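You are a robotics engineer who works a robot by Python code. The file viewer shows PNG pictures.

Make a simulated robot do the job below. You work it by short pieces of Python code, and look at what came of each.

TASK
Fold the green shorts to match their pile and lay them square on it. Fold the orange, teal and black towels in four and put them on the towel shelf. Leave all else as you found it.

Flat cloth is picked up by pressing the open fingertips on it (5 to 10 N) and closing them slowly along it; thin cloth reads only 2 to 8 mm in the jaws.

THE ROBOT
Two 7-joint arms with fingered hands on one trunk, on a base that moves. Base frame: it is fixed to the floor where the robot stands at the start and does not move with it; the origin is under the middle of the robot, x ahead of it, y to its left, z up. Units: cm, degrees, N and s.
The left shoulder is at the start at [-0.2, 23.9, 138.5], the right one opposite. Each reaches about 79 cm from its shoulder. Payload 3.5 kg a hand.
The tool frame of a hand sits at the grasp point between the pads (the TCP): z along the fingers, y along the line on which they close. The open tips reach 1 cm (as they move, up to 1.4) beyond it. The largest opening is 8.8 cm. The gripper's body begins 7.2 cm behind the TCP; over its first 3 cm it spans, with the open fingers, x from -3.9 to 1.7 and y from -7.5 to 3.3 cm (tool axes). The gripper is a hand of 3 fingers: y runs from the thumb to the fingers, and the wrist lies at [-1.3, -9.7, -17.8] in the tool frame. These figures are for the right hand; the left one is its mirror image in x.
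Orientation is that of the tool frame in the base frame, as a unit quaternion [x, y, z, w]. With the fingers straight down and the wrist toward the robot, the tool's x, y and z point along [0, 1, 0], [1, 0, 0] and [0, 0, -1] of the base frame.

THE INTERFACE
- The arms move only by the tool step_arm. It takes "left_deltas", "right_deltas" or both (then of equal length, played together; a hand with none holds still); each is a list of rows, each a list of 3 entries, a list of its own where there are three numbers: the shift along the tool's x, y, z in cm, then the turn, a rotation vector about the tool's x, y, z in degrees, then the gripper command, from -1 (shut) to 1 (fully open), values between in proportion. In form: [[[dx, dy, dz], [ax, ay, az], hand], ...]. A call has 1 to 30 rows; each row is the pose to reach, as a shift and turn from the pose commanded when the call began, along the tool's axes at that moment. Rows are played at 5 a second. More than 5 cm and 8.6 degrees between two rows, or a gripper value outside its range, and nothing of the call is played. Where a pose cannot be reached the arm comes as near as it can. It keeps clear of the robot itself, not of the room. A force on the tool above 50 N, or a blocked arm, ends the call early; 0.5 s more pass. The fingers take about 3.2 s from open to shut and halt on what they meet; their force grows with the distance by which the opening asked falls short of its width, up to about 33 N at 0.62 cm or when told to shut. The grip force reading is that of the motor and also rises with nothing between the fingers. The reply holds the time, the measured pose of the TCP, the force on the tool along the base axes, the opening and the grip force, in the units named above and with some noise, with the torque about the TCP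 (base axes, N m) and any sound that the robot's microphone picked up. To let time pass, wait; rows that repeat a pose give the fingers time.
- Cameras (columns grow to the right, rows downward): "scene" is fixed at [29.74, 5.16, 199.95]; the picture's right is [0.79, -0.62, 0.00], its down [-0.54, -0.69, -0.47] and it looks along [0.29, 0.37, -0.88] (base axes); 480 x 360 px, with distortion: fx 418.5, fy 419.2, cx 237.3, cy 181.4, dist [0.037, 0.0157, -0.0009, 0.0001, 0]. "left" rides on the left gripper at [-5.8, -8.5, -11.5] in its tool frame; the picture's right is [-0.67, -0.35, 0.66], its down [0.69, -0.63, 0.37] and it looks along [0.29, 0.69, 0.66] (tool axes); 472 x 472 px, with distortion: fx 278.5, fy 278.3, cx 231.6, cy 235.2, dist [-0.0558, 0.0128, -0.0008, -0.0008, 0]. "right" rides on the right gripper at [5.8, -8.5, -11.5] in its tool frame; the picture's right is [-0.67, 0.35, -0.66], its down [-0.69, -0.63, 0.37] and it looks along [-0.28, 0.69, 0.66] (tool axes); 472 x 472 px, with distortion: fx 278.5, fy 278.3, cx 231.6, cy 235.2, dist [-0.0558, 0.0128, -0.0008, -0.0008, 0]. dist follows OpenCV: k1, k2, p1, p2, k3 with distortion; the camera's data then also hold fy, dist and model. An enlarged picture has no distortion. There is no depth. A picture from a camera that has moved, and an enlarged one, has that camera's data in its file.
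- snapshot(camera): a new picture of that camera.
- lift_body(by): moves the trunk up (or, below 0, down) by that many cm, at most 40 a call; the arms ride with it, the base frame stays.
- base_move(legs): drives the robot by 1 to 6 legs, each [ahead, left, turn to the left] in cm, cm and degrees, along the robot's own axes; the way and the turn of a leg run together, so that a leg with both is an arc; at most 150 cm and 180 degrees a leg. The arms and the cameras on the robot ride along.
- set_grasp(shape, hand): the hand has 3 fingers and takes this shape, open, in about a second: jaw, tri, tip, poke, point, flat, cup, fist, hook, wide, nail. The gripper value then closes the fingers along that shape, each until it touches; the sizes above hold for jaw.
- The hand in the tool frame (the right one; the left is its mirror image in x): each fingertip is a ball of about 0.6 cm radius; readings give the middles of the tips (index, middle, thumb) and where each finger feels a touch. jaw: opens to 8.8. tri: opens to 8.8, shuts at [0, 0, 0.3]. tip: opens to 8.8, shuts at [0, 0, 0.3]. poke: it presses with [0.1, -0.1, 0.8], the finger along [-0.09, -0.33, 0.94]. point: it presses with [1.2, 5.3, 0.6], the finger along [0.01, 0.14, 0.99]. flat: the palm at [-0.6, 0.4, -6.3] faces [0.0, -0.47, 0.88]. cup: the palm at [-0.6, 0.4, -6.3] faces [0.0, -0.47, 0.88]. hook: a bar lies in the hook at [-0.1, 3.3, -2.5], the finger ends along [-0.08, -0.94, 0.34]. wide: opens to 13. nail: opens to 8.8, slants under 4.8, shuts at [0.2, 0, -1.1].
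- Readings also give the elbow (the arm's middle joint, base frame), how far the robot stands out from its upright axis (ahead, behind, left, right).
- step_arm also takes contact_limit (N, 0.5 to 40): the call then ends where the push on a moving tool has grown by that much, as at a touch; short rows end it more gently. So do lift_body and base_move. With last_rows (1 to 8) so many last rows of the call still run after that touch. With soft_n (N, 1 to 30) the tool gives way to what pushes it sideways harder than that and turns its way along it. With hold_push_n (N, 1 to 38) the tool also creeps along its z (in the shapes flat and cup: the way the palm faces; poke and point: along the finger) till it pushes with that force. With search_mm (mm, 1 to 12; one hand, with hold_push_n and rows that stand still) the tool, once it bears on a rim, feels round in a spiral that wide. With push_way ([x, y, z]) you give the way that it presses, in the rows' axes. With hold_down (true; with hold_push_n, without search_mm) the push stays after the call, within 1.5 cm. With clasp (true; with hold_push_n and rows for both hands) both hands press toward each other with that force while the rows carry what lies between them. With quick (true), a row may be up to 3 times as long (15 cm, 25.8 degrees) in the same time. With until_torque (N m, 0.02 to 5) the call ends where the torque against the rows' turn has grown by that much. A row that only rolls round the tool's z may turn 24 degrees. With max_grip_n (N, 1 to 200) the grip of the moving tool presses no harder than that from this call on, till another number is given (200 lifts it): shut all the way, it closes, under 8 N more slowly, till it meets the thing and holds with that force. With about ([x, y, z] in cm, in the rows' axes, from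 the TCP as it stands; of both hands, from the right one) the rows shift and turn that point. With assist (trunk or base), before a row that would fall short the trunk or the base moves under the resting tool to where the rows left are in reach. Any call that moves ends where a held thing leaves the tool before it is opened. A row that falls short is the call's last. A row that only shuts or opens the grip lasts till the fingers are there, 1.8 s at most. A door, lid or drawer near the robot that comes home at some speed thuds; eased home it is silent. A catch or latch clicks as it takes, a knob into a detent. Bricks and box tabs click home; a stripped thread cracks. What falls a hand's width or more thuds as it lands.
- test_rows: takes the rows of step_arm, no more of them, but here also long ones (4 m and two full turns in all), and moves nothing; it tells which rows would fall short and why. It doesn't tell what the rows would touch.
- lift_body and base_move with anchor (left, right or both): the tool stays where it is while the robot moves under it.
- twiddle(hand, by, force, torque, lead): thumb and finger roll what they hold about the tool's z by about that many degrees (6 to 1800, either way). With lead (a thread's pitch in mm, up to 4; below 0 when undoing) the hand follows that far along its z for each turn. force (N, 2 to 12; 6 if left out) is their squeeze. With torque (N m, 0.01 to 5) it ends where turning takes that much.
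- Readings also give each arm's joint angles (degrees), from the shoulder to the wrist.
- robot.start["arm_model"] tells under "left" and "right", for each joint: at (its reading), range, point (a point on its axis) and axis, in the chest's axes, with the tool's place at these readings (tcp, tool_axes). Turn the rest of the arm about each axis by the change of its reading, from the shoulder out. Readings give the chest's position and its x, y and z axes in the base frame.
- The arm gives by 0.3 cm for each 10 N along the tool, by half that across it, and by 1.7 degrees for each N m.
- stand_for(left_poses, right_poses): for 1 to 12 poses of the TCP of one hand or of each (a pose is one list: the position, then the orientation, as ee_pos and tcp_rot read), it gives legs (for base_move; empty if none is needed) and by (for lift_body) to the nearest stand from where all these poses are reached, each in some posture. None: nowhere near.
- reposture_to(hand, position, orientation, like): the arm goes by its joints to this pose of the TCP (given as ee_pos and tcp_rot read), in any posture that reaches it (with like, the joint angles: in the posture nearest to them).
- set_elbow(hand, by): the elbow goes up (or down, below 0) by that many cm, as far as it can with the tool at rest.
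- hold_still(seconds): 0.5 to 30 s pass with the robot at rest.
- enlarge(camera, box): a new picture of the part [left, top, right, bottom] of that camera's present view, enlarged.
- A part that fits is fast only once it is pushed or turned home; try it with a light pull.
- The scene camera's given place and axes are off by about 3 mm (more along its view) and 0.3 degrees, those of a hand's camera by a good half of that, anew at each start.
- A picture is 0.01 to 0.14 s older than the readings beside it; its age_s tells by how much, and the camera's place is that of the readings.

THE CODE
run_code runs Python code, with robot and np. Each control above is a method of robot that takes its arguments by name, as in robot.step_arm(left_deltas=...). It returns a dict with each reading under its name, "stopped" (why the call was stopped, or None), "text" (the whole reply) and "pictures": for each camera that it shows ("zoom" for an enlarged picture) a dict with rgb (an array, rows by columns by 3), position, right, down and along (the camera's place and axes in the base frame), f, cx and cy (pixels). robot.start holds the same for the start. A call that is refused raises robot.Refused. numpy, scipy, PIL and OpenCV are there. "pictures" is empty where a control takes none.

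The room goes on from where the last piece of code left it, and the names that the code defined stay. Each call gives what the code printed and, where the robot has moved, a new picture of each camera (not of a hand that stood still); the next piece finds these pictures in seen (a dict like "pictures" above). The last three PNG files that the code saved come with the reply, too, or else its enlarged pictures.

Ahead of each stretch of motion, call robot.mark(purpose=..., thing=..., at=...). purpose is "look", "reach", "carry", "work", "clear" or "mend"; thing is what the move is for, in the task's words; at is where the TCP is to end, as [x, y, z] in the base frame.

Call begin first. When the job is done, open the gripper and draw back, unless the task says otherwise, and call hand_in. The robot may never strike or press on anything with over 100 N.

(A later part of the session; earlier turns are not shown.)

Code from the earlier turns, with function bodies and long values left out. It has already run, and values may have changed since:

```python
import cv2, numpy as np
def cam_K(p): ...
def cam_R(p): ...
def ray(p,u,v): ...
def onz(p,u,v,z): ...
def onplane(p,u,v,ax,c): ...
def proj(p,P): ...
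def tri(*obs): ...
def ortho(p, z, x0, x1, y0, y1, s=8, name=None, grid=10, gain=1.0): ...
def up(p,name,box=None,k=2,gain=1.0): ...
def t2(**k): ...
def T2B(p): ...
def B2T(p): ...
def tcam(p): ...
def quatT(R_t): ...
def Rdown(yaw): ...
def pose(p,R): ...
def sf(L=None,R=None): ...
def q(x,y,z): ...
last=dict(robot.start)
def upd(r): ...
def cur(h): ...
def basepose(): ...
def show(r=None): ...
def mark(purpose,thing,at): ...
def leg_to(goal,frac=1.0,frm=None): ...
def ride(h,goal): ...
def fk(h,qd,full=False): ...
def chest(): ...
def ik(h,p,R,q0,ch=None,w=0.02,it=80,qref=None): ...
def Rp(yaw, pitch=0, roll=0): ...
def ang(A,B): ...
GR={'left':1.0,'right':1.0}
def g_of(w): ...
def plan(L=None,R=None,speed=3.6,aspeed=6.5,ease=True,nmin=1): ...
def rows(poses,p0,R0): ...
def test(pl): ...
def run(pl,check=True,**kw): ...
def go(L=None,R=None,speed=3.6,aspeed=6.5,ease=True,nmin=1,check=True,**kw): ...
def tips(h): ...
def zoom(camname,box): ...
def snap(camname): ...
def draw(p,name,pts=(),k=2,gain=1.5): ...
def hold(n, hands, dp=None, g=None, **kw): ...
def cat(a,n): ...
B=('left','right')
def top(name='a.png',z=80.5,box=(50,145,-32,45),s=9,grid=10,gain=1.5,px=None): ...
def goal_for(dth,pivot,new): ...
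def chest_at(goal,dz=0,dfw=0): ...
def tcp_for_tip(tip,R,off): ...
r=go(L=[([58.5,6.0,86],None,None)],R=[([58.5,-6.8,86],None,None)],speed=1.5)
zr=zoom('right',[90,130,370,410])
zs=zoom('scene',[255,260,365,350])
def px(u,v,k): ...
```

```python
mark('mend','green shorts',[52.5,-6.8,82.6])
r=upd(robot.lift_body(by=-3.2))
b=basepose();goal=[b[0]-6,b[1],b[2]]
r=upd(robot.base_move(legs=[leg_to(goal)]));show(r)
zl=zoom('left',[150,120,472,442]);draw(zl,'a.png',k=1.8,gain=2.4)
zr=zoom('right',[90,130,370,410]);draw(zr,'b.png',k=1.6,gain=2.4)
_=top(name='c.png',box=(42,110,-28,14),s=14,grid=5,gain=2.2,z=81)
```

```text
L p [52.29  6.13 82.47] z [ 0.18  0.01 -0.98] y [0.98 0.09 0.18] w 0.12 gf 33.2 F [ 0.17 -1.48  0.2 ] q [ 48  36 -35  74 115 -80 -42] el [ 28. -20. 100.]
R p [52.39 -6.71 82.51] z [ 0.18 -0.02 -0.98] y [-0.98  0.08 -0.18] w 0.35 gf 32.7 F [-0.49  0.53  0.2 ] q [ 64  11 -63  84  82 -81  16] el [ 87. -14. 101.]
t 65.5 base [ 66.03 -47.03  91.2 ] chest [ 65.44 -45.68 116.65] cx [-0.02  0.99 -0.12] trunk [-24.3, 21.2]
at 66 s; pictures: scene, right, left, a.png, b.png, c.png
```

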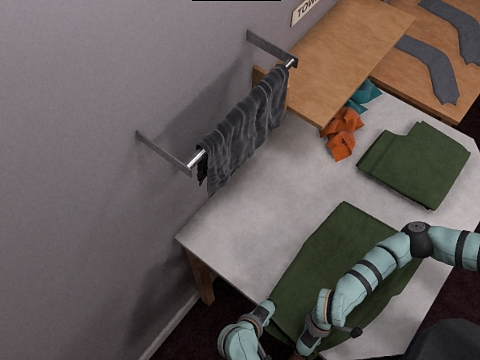

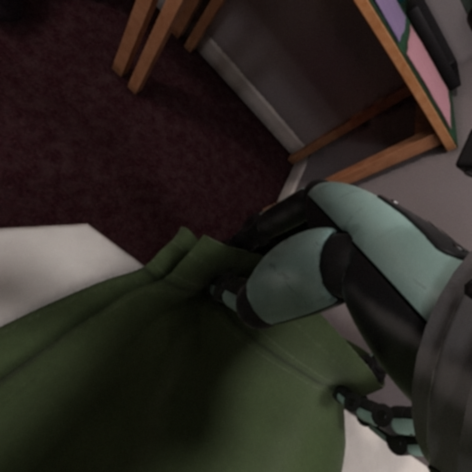

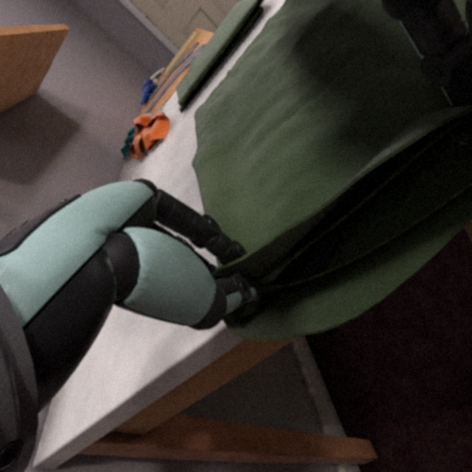

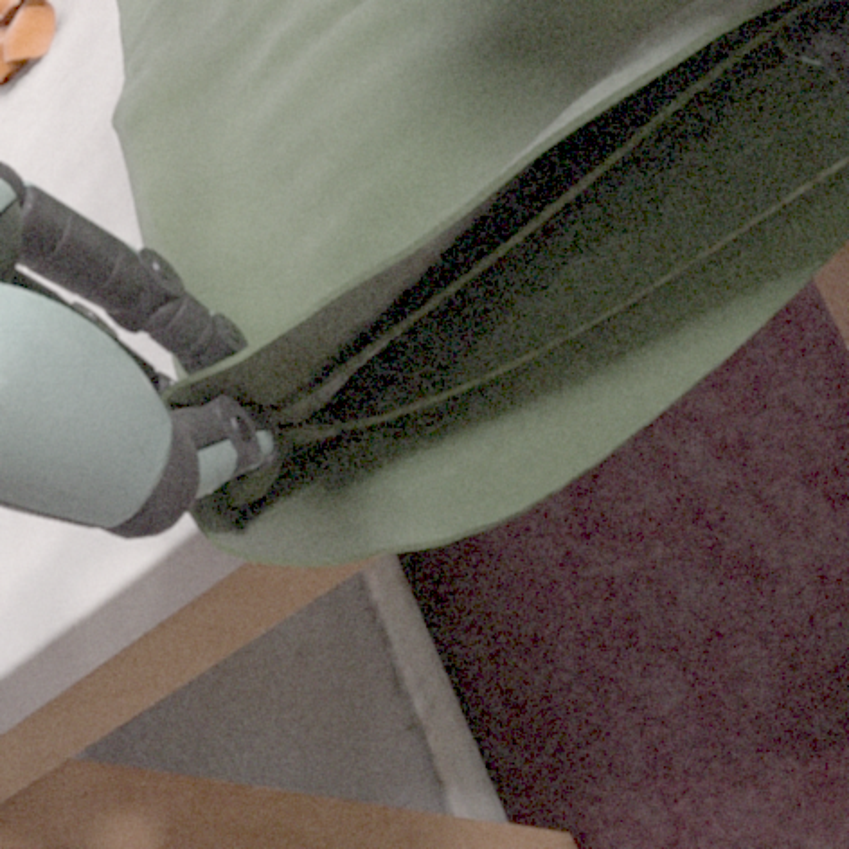

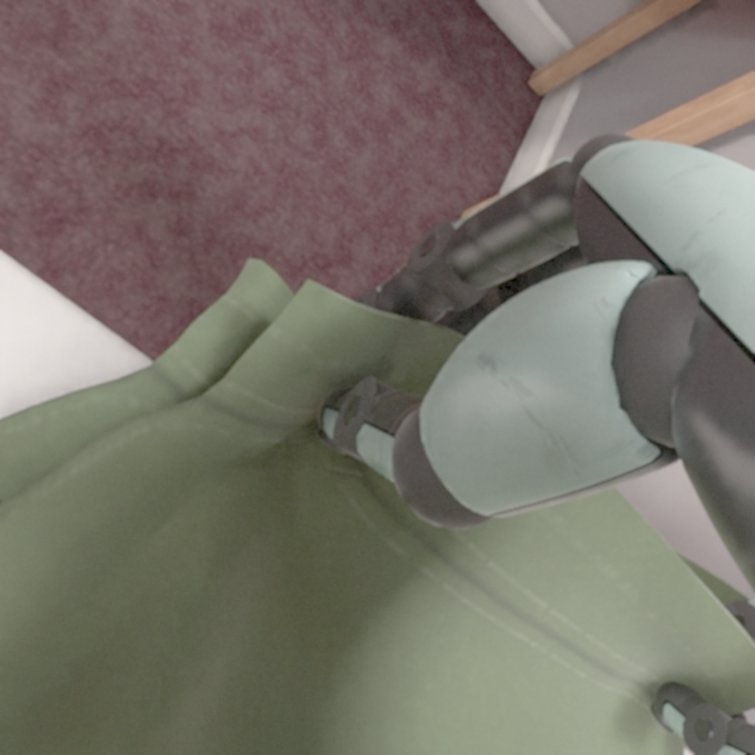

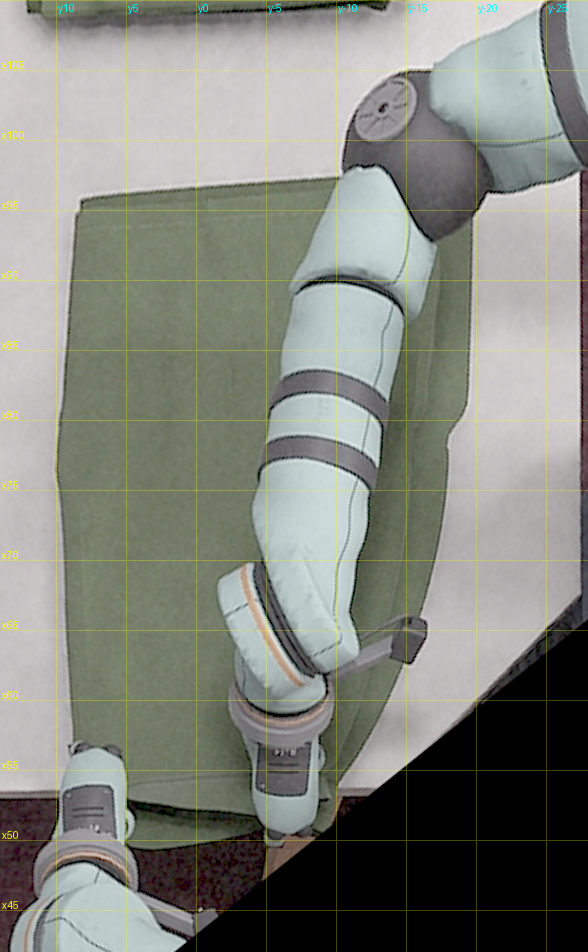

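```python
print(onz(zr,*px(252,260,1.6),80.8),onz(zl,*px(330,567,1.8),80),onz(zl,*px(600,462,1.8),80))
def half(w): return (w+1.3)/2
def grip_pose(h,tip,R,w,which):
    # TCP so that the thumb ('t') or the fingers ('f') are at tip
    off=[0,half(w)*(1 if which=='f' else -1),0.28];return np.array(tip,float)-R@np.array(off)
tL=[53.0,6.0,82.1];tR=[52.8,-6.8,82.1]
Ls=[];Rs=[]
for w,pit in((3,10),(6.0,14),(6.5,30),(6.5,43)):
    RL,RR=Rp(5,pit),Rp(175,-pit)
    Ls.append((grip_pose('left',tL,RL,w,'f'),RL,g_of(w)));Rs.append((grip_pose('right',tR,RR,w,'t'),RR,g_of(w)))
pl=plan(L=Ls,R=Rs,speed=0.45,aspeed=5);print(len(pl['left']),test(pl))
mark('mend','green shorts',Rs[-1][0])
r=run(pl);show(r);print(tips('left'),tips('right'))
zl=zoom('left',[150,120,472,442]);draw(zl,'a.png',k=1.8,gain=2.4)
zr=zoom('right',[90,130,370,410]);draw(zr,'b.png',k=1.6,gain=2.4)
```

```text
[50.33 -9.89 80.8 ] [50.44  6.56 80.  ] [49.28  0.78 80.  ]
15 right hand would fall short: row 14, 15 (row 14: the arm would meet the robot's body; short by 0.3 cm and 4.0 degrees; the last pose is in reach with the trunk moved by -10.0 cm; with assist the robot looks for a place from which the rows are in reach)
Traceback (most recent call last):
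  File "code41", line 14, in <module>
    r=run(pl);show(r);print(tips('left'),tips('right'))
  File "code14", line 44, in run
    if 'every row is in reach' not in t: raise RuntimeError('NOT RUN: '+t)
                                         ^^^^^^^^^^^^^^^^^^^^^^^^^^^^^^^^^
RuntimeError: NOT RUN: right hand would fall short: row 14, 15 (row 14: the arm would meet the robot's body; short by 0.3 cm and 4.0 degrees; the last pose is in reach with the trunk moved by -10.0 cm; with assist the robot looks for a place from which the rows are in reach)
at 66 s; pictures: scene
```

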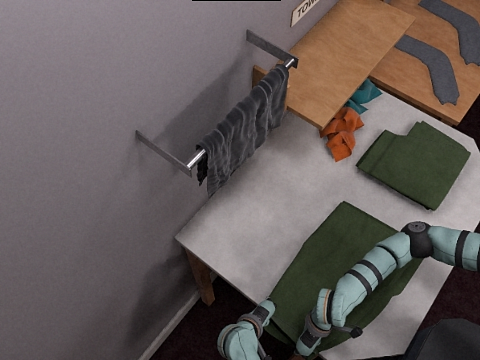

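```python
Ls=[];Rs=[]
for w,pit,pr in((3,10,10),(6.0,14,14),(6.5,30,27),(6.5,42,36)):
    RL,RR=Rp(5,pit),Rp(175-(pr-10)*.2,-pr)
    Ls.append((grip_pose('left',tL,RL,w,'f'),RL,g_of(w)));Rs.append((grip_pose('right',tR,RR,w,'t'),RR,g_of(w)))
pl=plan(L=Ls,R=Rs,speed=0.45,aspeed=5);print(len(pl['left']),test(pl))
mark('mend','green shorts',Rs[-1][0])
r=run(pl);show(r);print(tips('left'),tips('right'))
zl=zoom('left',[150,120,472,442]);draw(zl,'a.png',k=1.8,gain=2.4)
zr=zoom('right',[90,130,370,410]);draw(zr,'b.png',k=1.6,gain=2.4)
```

```text
15 every row is in reach
> left joints allow a turn about the tool's z of: [20.0, -60.0]
> right joints allow a turn about the tool's z of: [30.0, 0.0]
L p [50.12  5.71 79.71] z [ 0.66  0.06 -0.75] y [0.75 0.06 0.66] w 6.76 gf 0.1 F [ 1.72 -0.1   0.1 ] q [ 41  27 -18  47 145 -95 -73] el [ 31. -22.  96.]
R p [49.7  -6.2  80.06] z [ 0.58 -0.1  -0.81] y [-0.8   0.14 -0.59] w 6.55 gf 0.0 F [ 0.06 -0.63  0.2 ] q [ 82 -13 -75  41  98 -92  19] el [ 73. -16. 107.]
t 69.6 base [ 66.04 -47.03  91.2 ] chest [ 65.67 -45.74 116.74] cx [-0.02  0.99 -0.12] trunk [-24.3, 21.2]
[[53.25  5.42 82.05]
 [53.07  6.77 82.01]
 [47.31  5.54 76.89]] [[46.67 -6.25 77.55]
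 [47.   -4.82 77.58]
 [52.96 -6.75 82.08]]
at 70 s; pictures: scene, right, left, a.png, b.png
```

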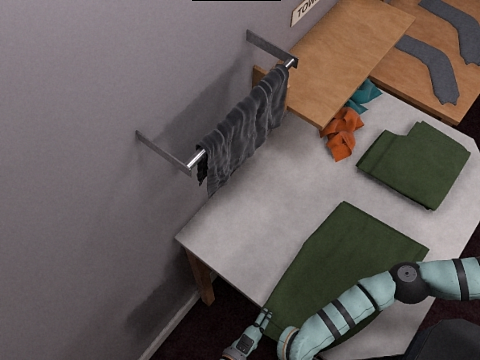

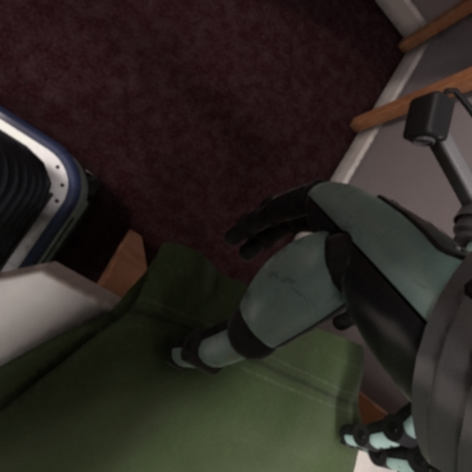

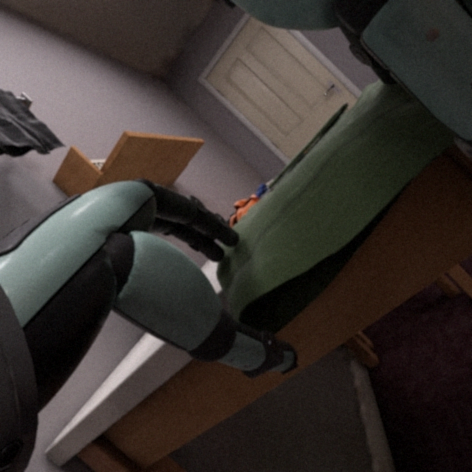

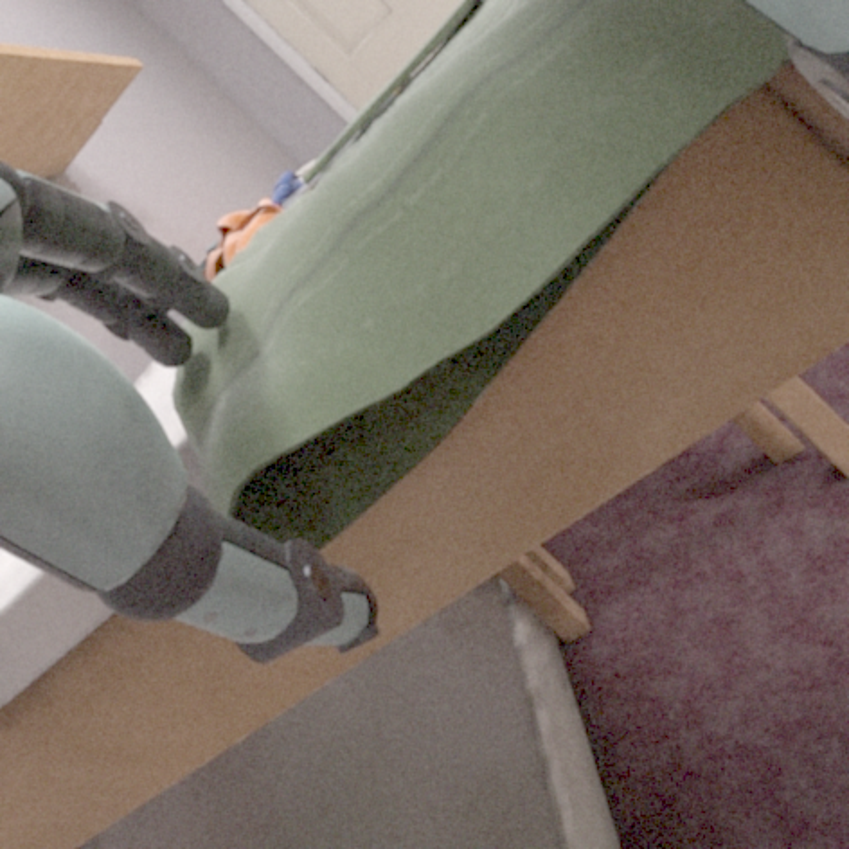

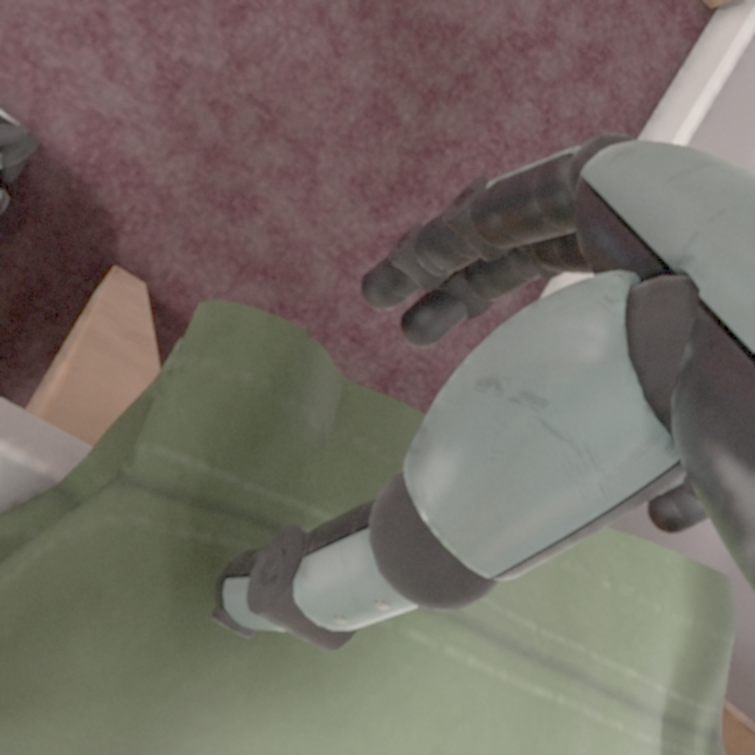

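```python
print(zl['position'],zr['position'])
for uv in ((325,548),(400,490),(470,410),(560,300),(650,190),(720,120),(250,470),(400,392),(490,335)):
    print(uv,[onplane(zl,*px(*uv,1.8),0,u) for u in (49.5,50.5,51.5)])
for uv in ((205,301),(300,330),(345,378),(420,410),(720,575)):
    print(uv,[onz(zr,*px(*uv,1.6),z) for z in (78,79,80)])
```

```text
[36.66 -1.33 82.69] [ 48.87 -11.93  94.39]
(325, 548) [array([49.5 ,  6.03, 76.82]), array([50.5 ,  6.6 , 76.37]), array([51.5 ,  7.18, 75.91])]
(400, 490) [array([49.5 ,  3.88, 76.85]), array([50.5 ,  4.28, 76.39]), array([51.5 ,  4.69, 75.94])]
(470, 410) [array([49.5 ,  1.7 , 77.27]), array([50.5 ,  1.93, 76.85]), array([51.5 ,  2.17, 76.42])]
(560, 300) [array([49.5 , -0.85, 77.84]), array([50.5 , -0.81, 77.47]), array([51.5 , -0.77, 77.09])]
(650, 190) [array([49.5 , -3.05, 78.34]), array([50.5 , -3.18, 78.  ]), array([51.5 , -3.32, 77.67])]
(720, 120) [array([49.5 , -4.42, 78.5 ]), array([50.5 , -4.67, 78.17]), array([51.5 , -4.91, 77.84])]
(250, 470) [array([49.5 ,  5.9 , 79.16]), array([50.5 ,  6.46, 78.88]), array([51.5 ,  7.03, 78.61])]
(400, 392) [array([49.5 ,  2.39, 78.4 ]), array([50.5 ,  2.68, 78.06]), array([51.5 ,  2.97, 77.73])]
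(490, 335) [array([49.5 ,  0.43, 78.15]), array([50.5 ,  0.57, 77.8 ]), array([51.5 ,  0.7 , 77.44])]
(205, 301) [array([49.31, -9.74, 78.  ]), array([49.29, -9.87, 79.  ]), array([ 49.26, -10.01,  80.  ])]
(300, 330) [array([48.71, -7.56, 78.  ]), array([48.72, -7.83, 79.  ]), array([48.73, -8.09, 80.  ])]
(345, 378) [array([49.08, -5.99, 78.  ]), array([49.07, -6.35, 79.  ]), array([49.06, -6.71, 80.  ])]
(420, 410) [array([48.76, -3.87, 78.  ]), array([48.76, -4.36, 79.  ]), array([48.77, -4.85, 80.  ])]
(720, 575) [array([48.03,  7.32, 78.  ]), array([48.08,  6.15, 79.  ]), array([48.13,  4.97, 80.  ])]
at 70 s; pictures: none, as the robot has not moved
```

```python
RL,RR=cur('left')[1],cur('right')[1]
pl0,pr0=cur('left')[0],cur('right')[0]
mark('mend','green shorts',pr0+[3.2,0,-.65])
r=go(L=[(pl0+[1.1,0,.1],None,None),(pl0+[1.25,0,-.55],None,None)],R=[(pr0+[1.3,0,.1],None,None),(pr0+[1.45,0,-.6],None,None)],speed=0.7);show(r)
r=go(L=[(pl0+[3.05,0,-.58],None,None)],R=[(pr0+[2.9,0,-.62],None,None)],speed=0.6);show(r);print(tips('left'),tips('right'))
zl=zoom('left',[150,120,472,442]);draw(zl,'a.png',k=1.8,gain=2.4)
zr=zoom('right',[90,130,370,410]);draw(zr,'b.png',k=1.6,gain=2.4)
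```

```text
> left joints allow a turn about the tool's z of: [20.0, -60.0]
> right joints allow a turn about the tool's z of: [40.0, -10.0]
L p [51.35  5.71 79.17] z [ 0.66  0.06 -0.75] y [0.75 0.06 0.66] w 6.76 gf 0.1 F [ 0.98 -0.64  2.2 ] q [ 41  26 -19  48 144 -93 -74] el [ 32. -22.  95.]
R p [51.17 -6.31 79.46] z [ 0.58 -0.1  -0.81] y [-0.8   0.14 -0.59] w 6.58 gf 0.0 F [ 0.18 -0.56  0.1 ] q [ 85  -8 -85  48 106 -86  20] el [ 75. -15. 108.]
t 70.8 base [ 66.04 -47.03  91.2 ] chest [ 65.67 -45.69 116.59] cx [-0.02  0.99 -0.12] trunk [-24.3, 21.2]
> left joints allow a turn about the tool's z of: [20.0, -60.0]
> right joints allow a turn about the tool's z of: [50.0, -20.0]
L p [53.25  5.75 79.22] z [ 0.66  0.06 -0.75] y [0.74 0.06 0.67] w 4.23 gf 2.7 F [ 1.25 -1.22  3.7 ] q [ 41  24 -19  49 142 -91 -74] el [ 33. -22.  95.]
R p [52.74 -6.2  79.41] z [ 0.58 -0.1  -0.81] y [-0.8   0.14 -0.59] w 6.58 gf 0.0 F [-0.11 -0.9   0.1 ] q [ 84  -4 -86  54 105 -86  22] el [ 77. -14. 108.]
t 72.4 base [ 66.04 -47.03  91.2 ] chest [ 65.74 -45.72 116.6 ] cx [-0.02  0.99 -0.12] trunk [-24.3, 21.2]
[[55.69  5.48 80.94]
 [55.49  6.85 80.9 ]
 [51.63  5.49 77.37]] [[49.71 -6.24 76.9 ]
 [50.04 -4.82 76.93]
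 [56.08 -6.78 81.48]]
at 73 s; pictures: scene, right, left, a.png, b.png
```

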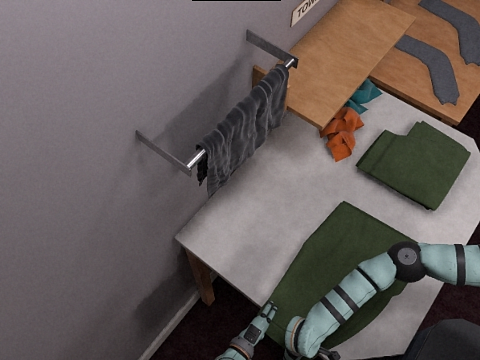

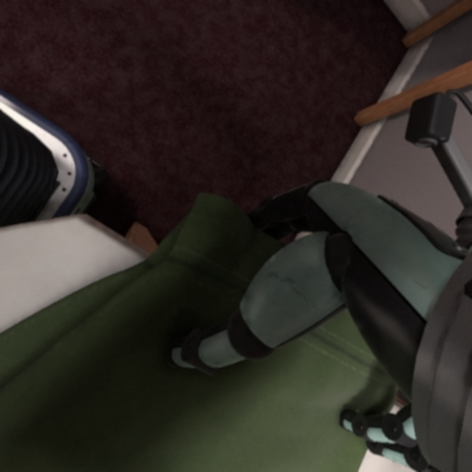

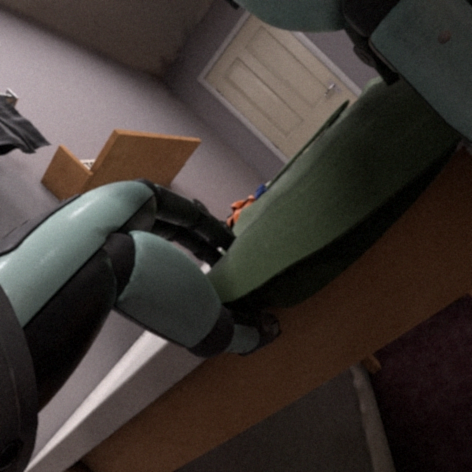

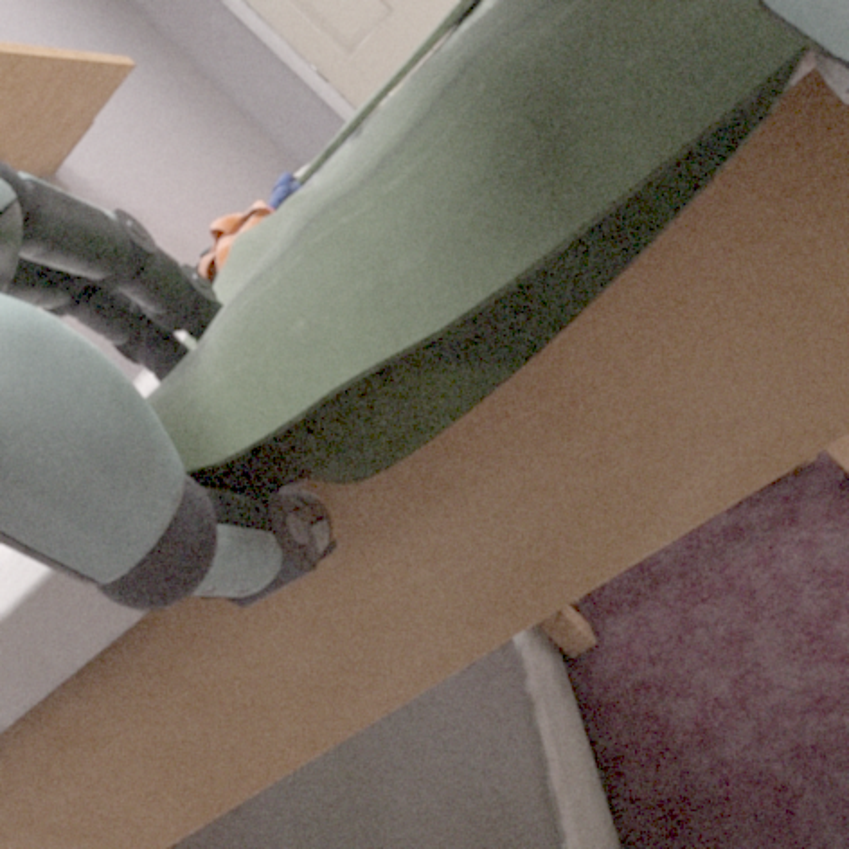

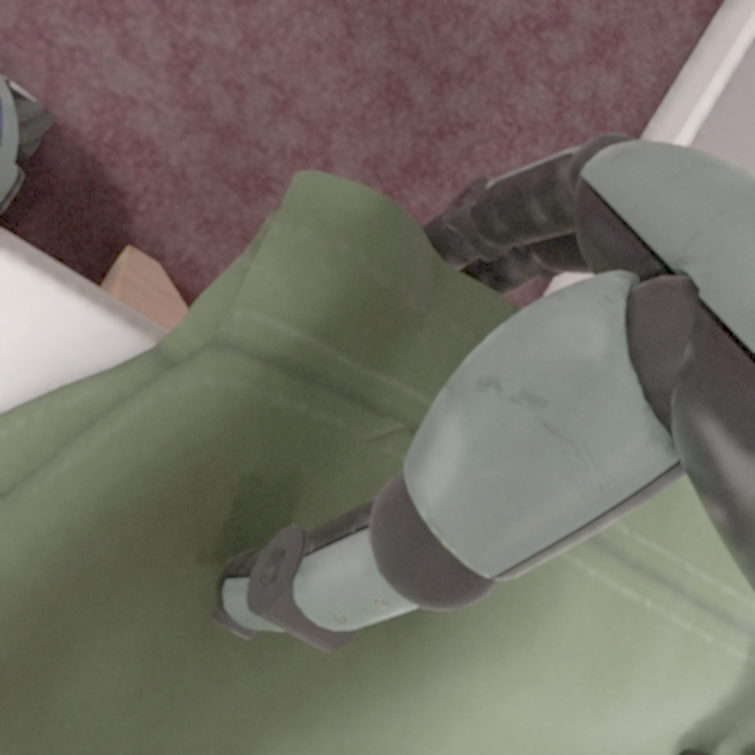

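```python
GR['left']=g_of(4.6)
Ls=[];Rs=[]
for (ul,zl_,wl),(ur,zr_,wr) in zip(((51.8,77.9,4.3),(52.1,79.3,2.4),(52.2,80.7,0)),((51.4,77.3,5.9),(52.0,79.2,2.9),(52.2,80.7,0))):
    RL,RR=Rp(5,42),Rp(170,-38)
    Ls.append((grip_pose('left',[ul,5.6,zl_],RL,wl,'t'),RL,g_of(wl)));Rs.append((grip_pose('right',[ur,-6.3,zr_],RR,wr,'f'),RR,g_of(wr)))
pl=cat(plan(L=Ls,R=Rs,speed=0.3,aspeed=5,ease=False),3);print(len(pl['left']),test(pl))
mark('mend','green shorts',Rs[-1][0])
r=run(pl,contact_limit=12);show(r);print(tips('left'),tips('right'))
zl=zoom('left',[150,120,472,442]);draw(zl,'a.png',k=1.8,gain=2.4)
zr=zoom('right',[90,130,370,410]);draw(zr,'b.png',k=1.6,gain=2.4)
```

```text
16 every row is in reach
> left joints allow a turn about the tool's z of: [40.0, -60.0]
> right joints allow a turn about the tool's z of: [40.0, -20.0]
L p [52.46  5.6  81.25] z [ 0.67  0.06 -0.74] y [0.74 0.07 0.67] w 0.58 gf 21.6 F [ 1.66 -0.8   1.1 ] q [ 39  27 -18  55 142 -90 -70] el [ 31. -23.  95.]
R p [52.5  -6.31 81.33] z [ 0.61 -0.11 -0.79] y [-0.77  0.14 -0.62] w 0.78 gf 33.2 F [ 1.31 -0.1   0.2 ] q [ 87  -5 -85  53 108 -91  24] el [ 76. -14. 109.]
t 76.4 base [ 66.04 -47.03  91.2 ] chest [ 65.71 -45.68 116.6 ] cx [-0.02  0.99 -0.12] trunk [-24.3, 21.2]
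[[53.36  4.9  81.59]
 [53.11  6.56 81.64]
 [52.19  5.42 80.81]] [[51.69 -6.65 80.34]
 [52.04 -5.44 80.43]
 [52.47 -6.59 81.43]]
at 77 s; pictures: scene, right, left, a.png, b.png
```

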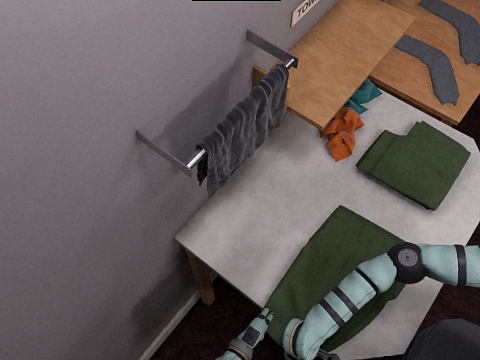

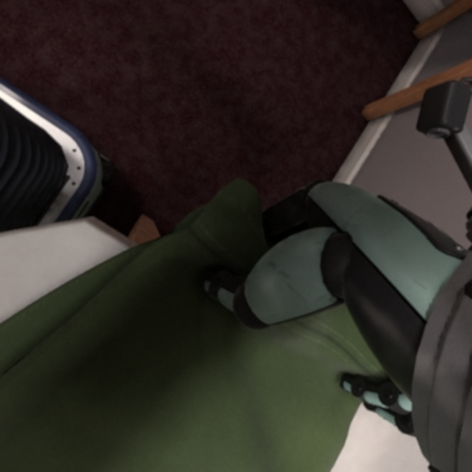

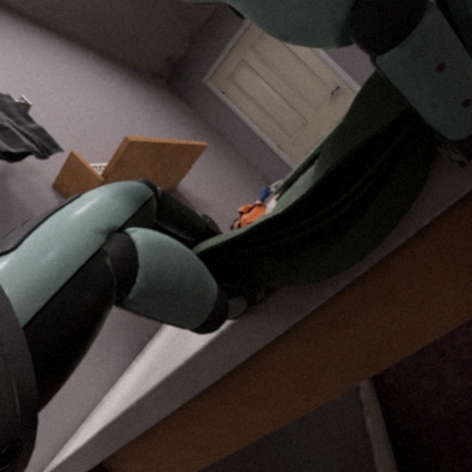

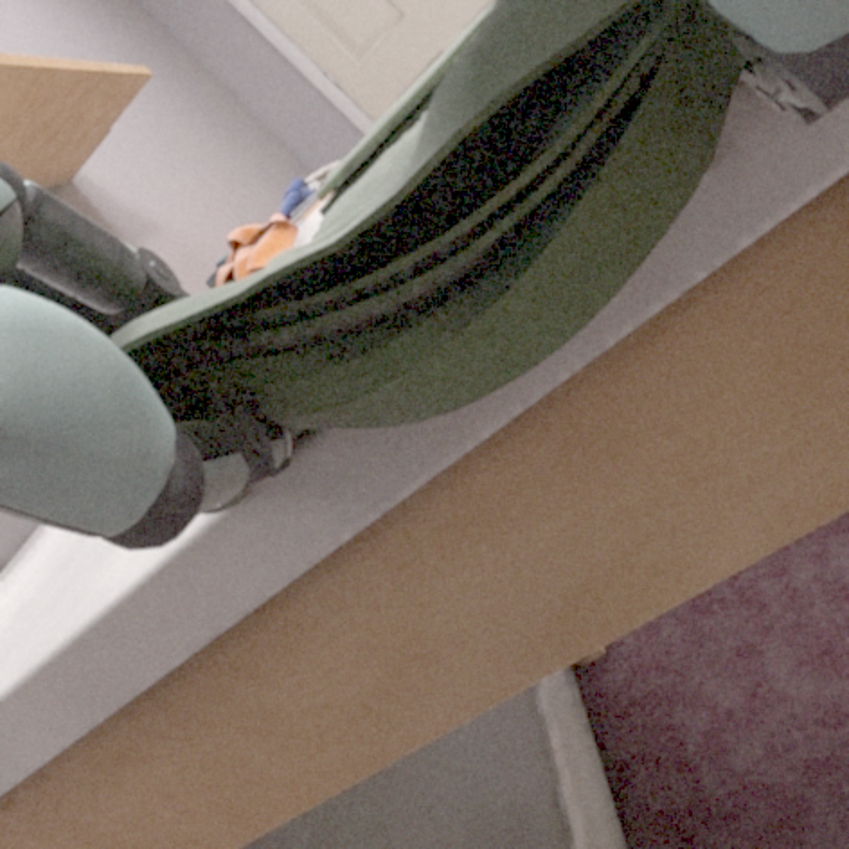

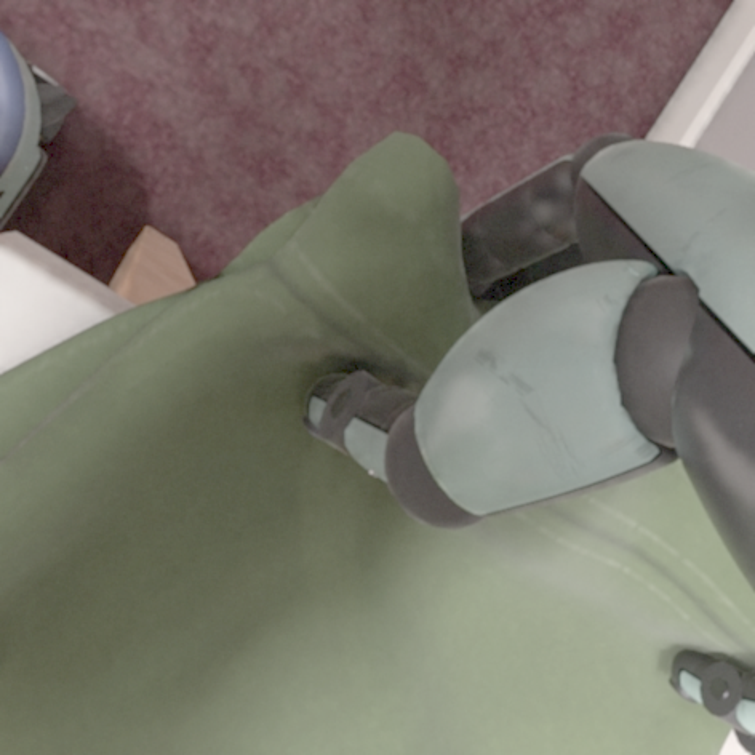

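```python
mark('work','green shorts',[62,-5.6,96])
r=go(L=[([54,5.7,87],Rp(5,33),-1),([62,6.4,96],Rp(5,8),-1)],R=[([54,-6.3,87],Rp(172,-30),-1),([62.4,-5.6,96],Rp(178,-8),-1)],speed=2.5);show(r)
_=top(name='c.png',box=(50,110,-28,18),s=14,grid=5,gain=2.2,z=81)
```

```text
> left joints allow a turn about the tool's z of: [90.0, -70.0]
> right joints allow a turn about the tool's z of: [120.0, -80.0]
L p [62.03  6.37 96.03] z [ 0.14  0.02 -0.99] y [0.99 0.09 0.14] w 0.12 gf 33.2 F [ 0.14 -1.16 -1.2 ] q [ 66  36 -43  84 115 -81 -16] el [ 31. -15. 107.]
R p [62.45 -5.65 95.97] z [ 0.14  0.   -0.99] y [-0.99  0.04 -0.14] w 0.7 gf 32.9 F [-0.17 -0.27 -0.1 ] q [ 81  38 -66 107 106 -77  18] el [ 98. -11. 113.]
t 79.2 base [ 66.04 -47.03  91.2 ] chest [ 65.78 -45.65 116.65] cx [-0.02  0.99 -0.12] trunk [-24.3, 21.2]
at 79 s; pictures: scene, right, left, c.png
```

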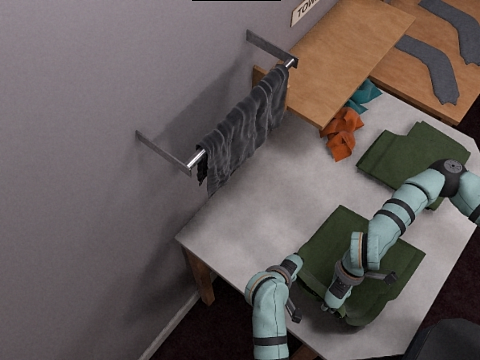

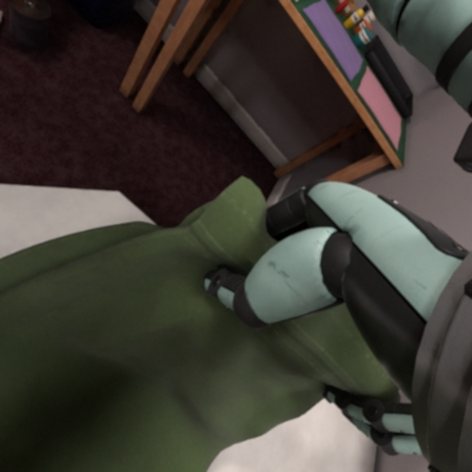

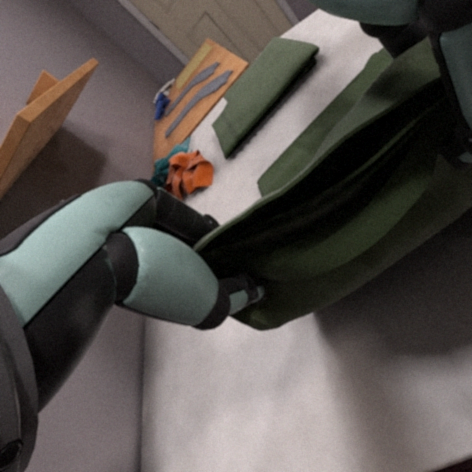

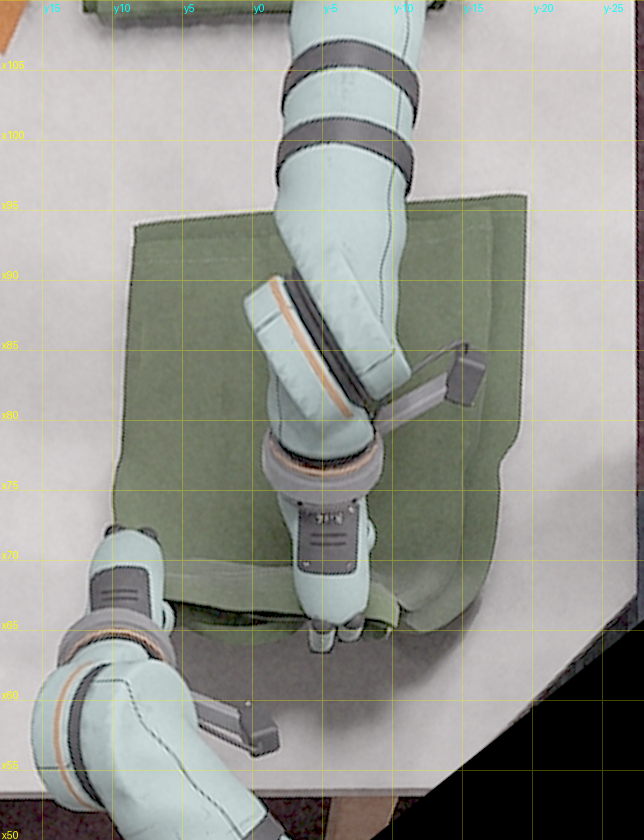

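```python
zl=zoom('left',[170,170,350,350]);draw(zl,'a.png',k=1.8,gain=3)
draw(zoom('left',[170,20,472,340]),'b.png',k=1.8,gain=3)
draw(zoom('scene',[280,240,400,340]),'c.png',k=2,gain=2.4)
print(last['left_fingertips'],last['right_fingertips'])
```

```text
[[-0.51, 0.86, 0.39], [0.77, 0.62, 0.16], [-0.23, -0.38, 0.1]] [[0.47, 1.19, 0.32], [-0.91, 0.77, 0.14], [0.35, -0.06, -0.05]]
at 79 s; pictures: a.png, b.png, c.png
```

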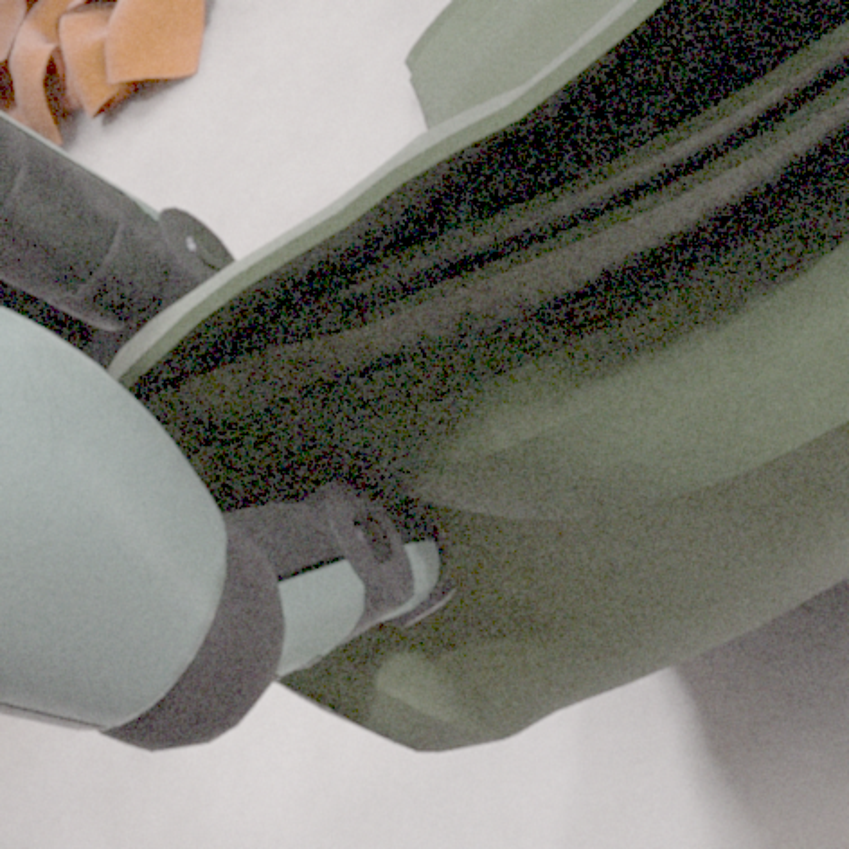

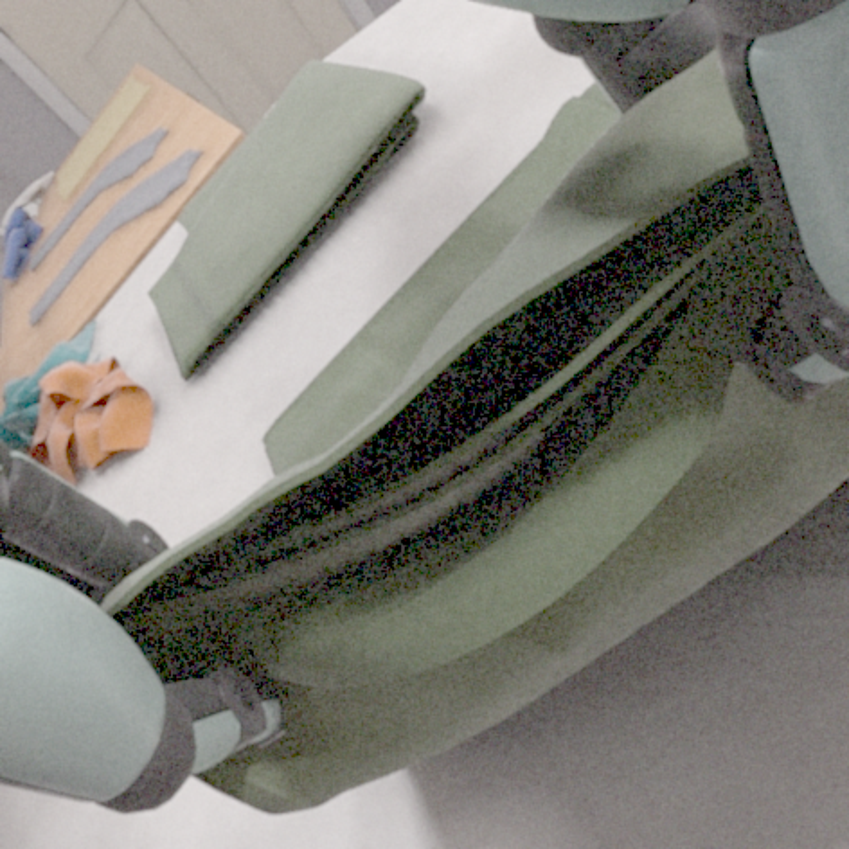

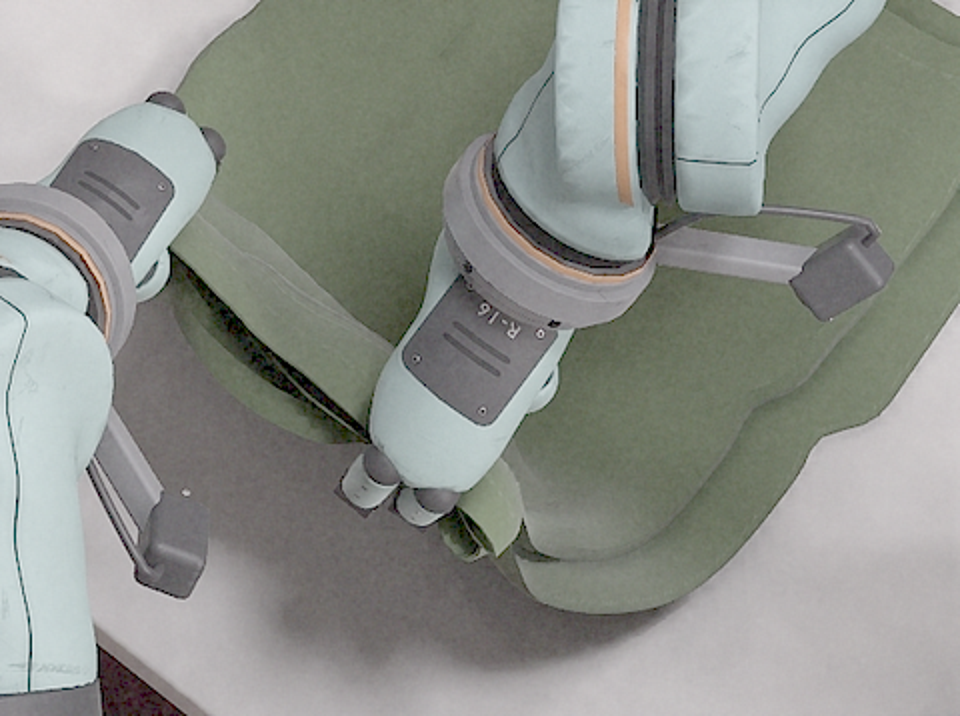

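```python
b=basepose();goal=[b[0]+23,b[1]+1.9,b[2]]
mark('work','green shorts',[95.3,-3.1,84.3])
r=upd(robot.base_move(legs=[leg_to(goal)]));show(r)
for pit in (25,35):
    pl=plan(L=[([90,8.9,91],Rp(8,-10),-1),([93.2,9.2,84.5],Rp(8,-pit),-1)],R=[([91.5,-3.3,91],Rp(182,12),-1),([95.2,-3.1,84.5],Rp(183,pit+5),-1)],speed=2)
    print(pit,test(pl))
_=top(name='c.png',box=(55,110,-28,18),s=14,grid=5,gain=2.2,z=81)
```

```text
L p [84.58  8.16 96.05] z [ 0.14  0.02 -0.99] y [0.99 0.08 0.14] w 0.12 gf 33.1 F [ 1.23 -0.9  -0.7 ] q [ 66  36 -43  84 115 -81 -16] el [ 53. -13. 107.]
R p [84.94 -3.87 95.97] z [ 0.14 -0.01 -0.99] y [-0.99  0.04 -0.14] w 0.67 gf 32.9 F [ 0.44 -0.31 -0.9 ] q [ 81  38 -66 107 106 -77  18] el [120.  -9. 113.]
t 81.7 base [ 88.3  -45.02  91.  ] chest [ 88.18 -43.87 116.65] cx [-0.02  0.99 -0.12] trunk [-24.3, 21.2]
25 every row is in reach
35 left hand would fall short: row 10 (row 10: the arm is stretched; short by 0.3 cm and 1.0 degrees; the last pose is in reach with the trunk moved by -15.0 cm; with assist the robot looks for a place from which the rows are in reach)
at 82 s; pictures: scene, right, left, c.png
```

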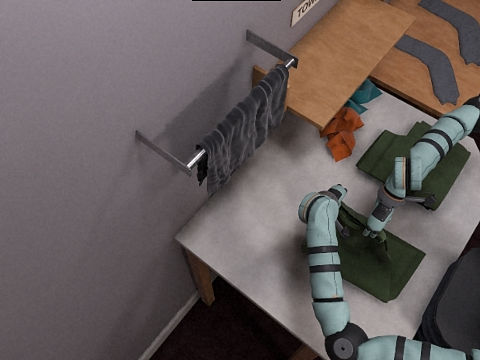

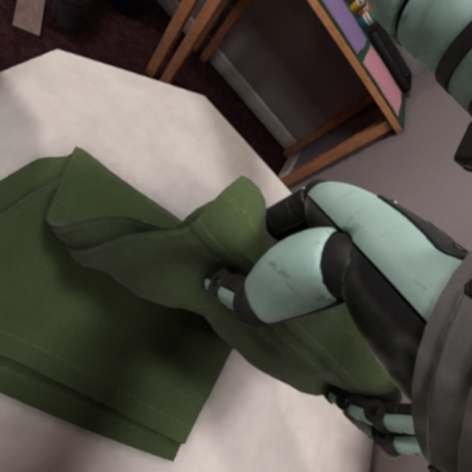

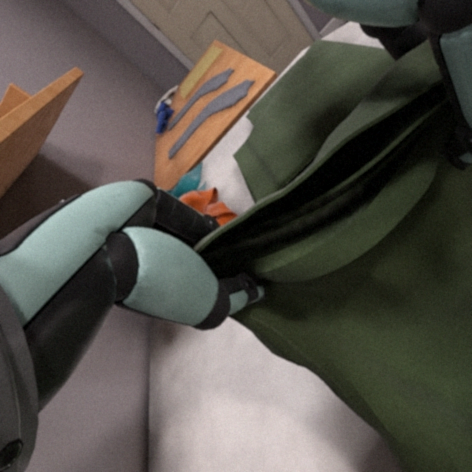

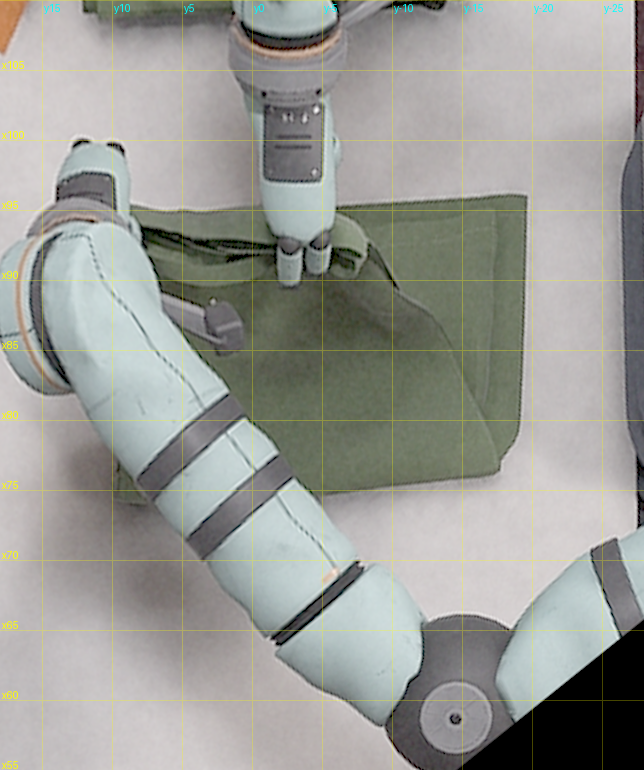

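```python
r=go(L=[([90,8.9,91],Rp(8,-10),-1),([93.2,9.2,84.3],Rp(8,-29),-1)],R=[([91.5,-3.4,91],Rp(182,12),-1),([95.2,-3.2,84.5],Rp(183,38),-1)],speed=2);show(r)
_=top(name='c.png',box=(65,110,-24,18),s=18,grid=5,gain=2.2,z=82)
```

```text
> left joints allow a turn about the tool's z of: [0.0, -90.0]
> right joints allow a turn about the tool's z of: [40.0, -190.0]
L p [93.34  9.22 84.22] z [-0.48 -0.07 -0.87] y [ 0.87  0.12 -0.48] w 0.12 gf 33.2 F [-0.14 -3.66  0.  ] q [ 84   0 -64  32 101 -90 -10] el [ 75. -11. 110.]
R p [95.29 -3.15 84.42] z [-0.62 -0.03 -0.79] y [-0.78 -0.04  0.62] w 0.61 gf 32.7 F [-0.29  3.15  0.2 ] q [ 30  42 -36  93 139 -66 -65] el [129. -25.  96.]
t 84.4 base [ 88.29 -45.02  91.  ] chest [ 88.29 -43.91 116.65] cx [-0.02  0.99 -0.12] trunk [-24.3, 21.2]
at 84 s; pictures: scene, right, left, c.png
```

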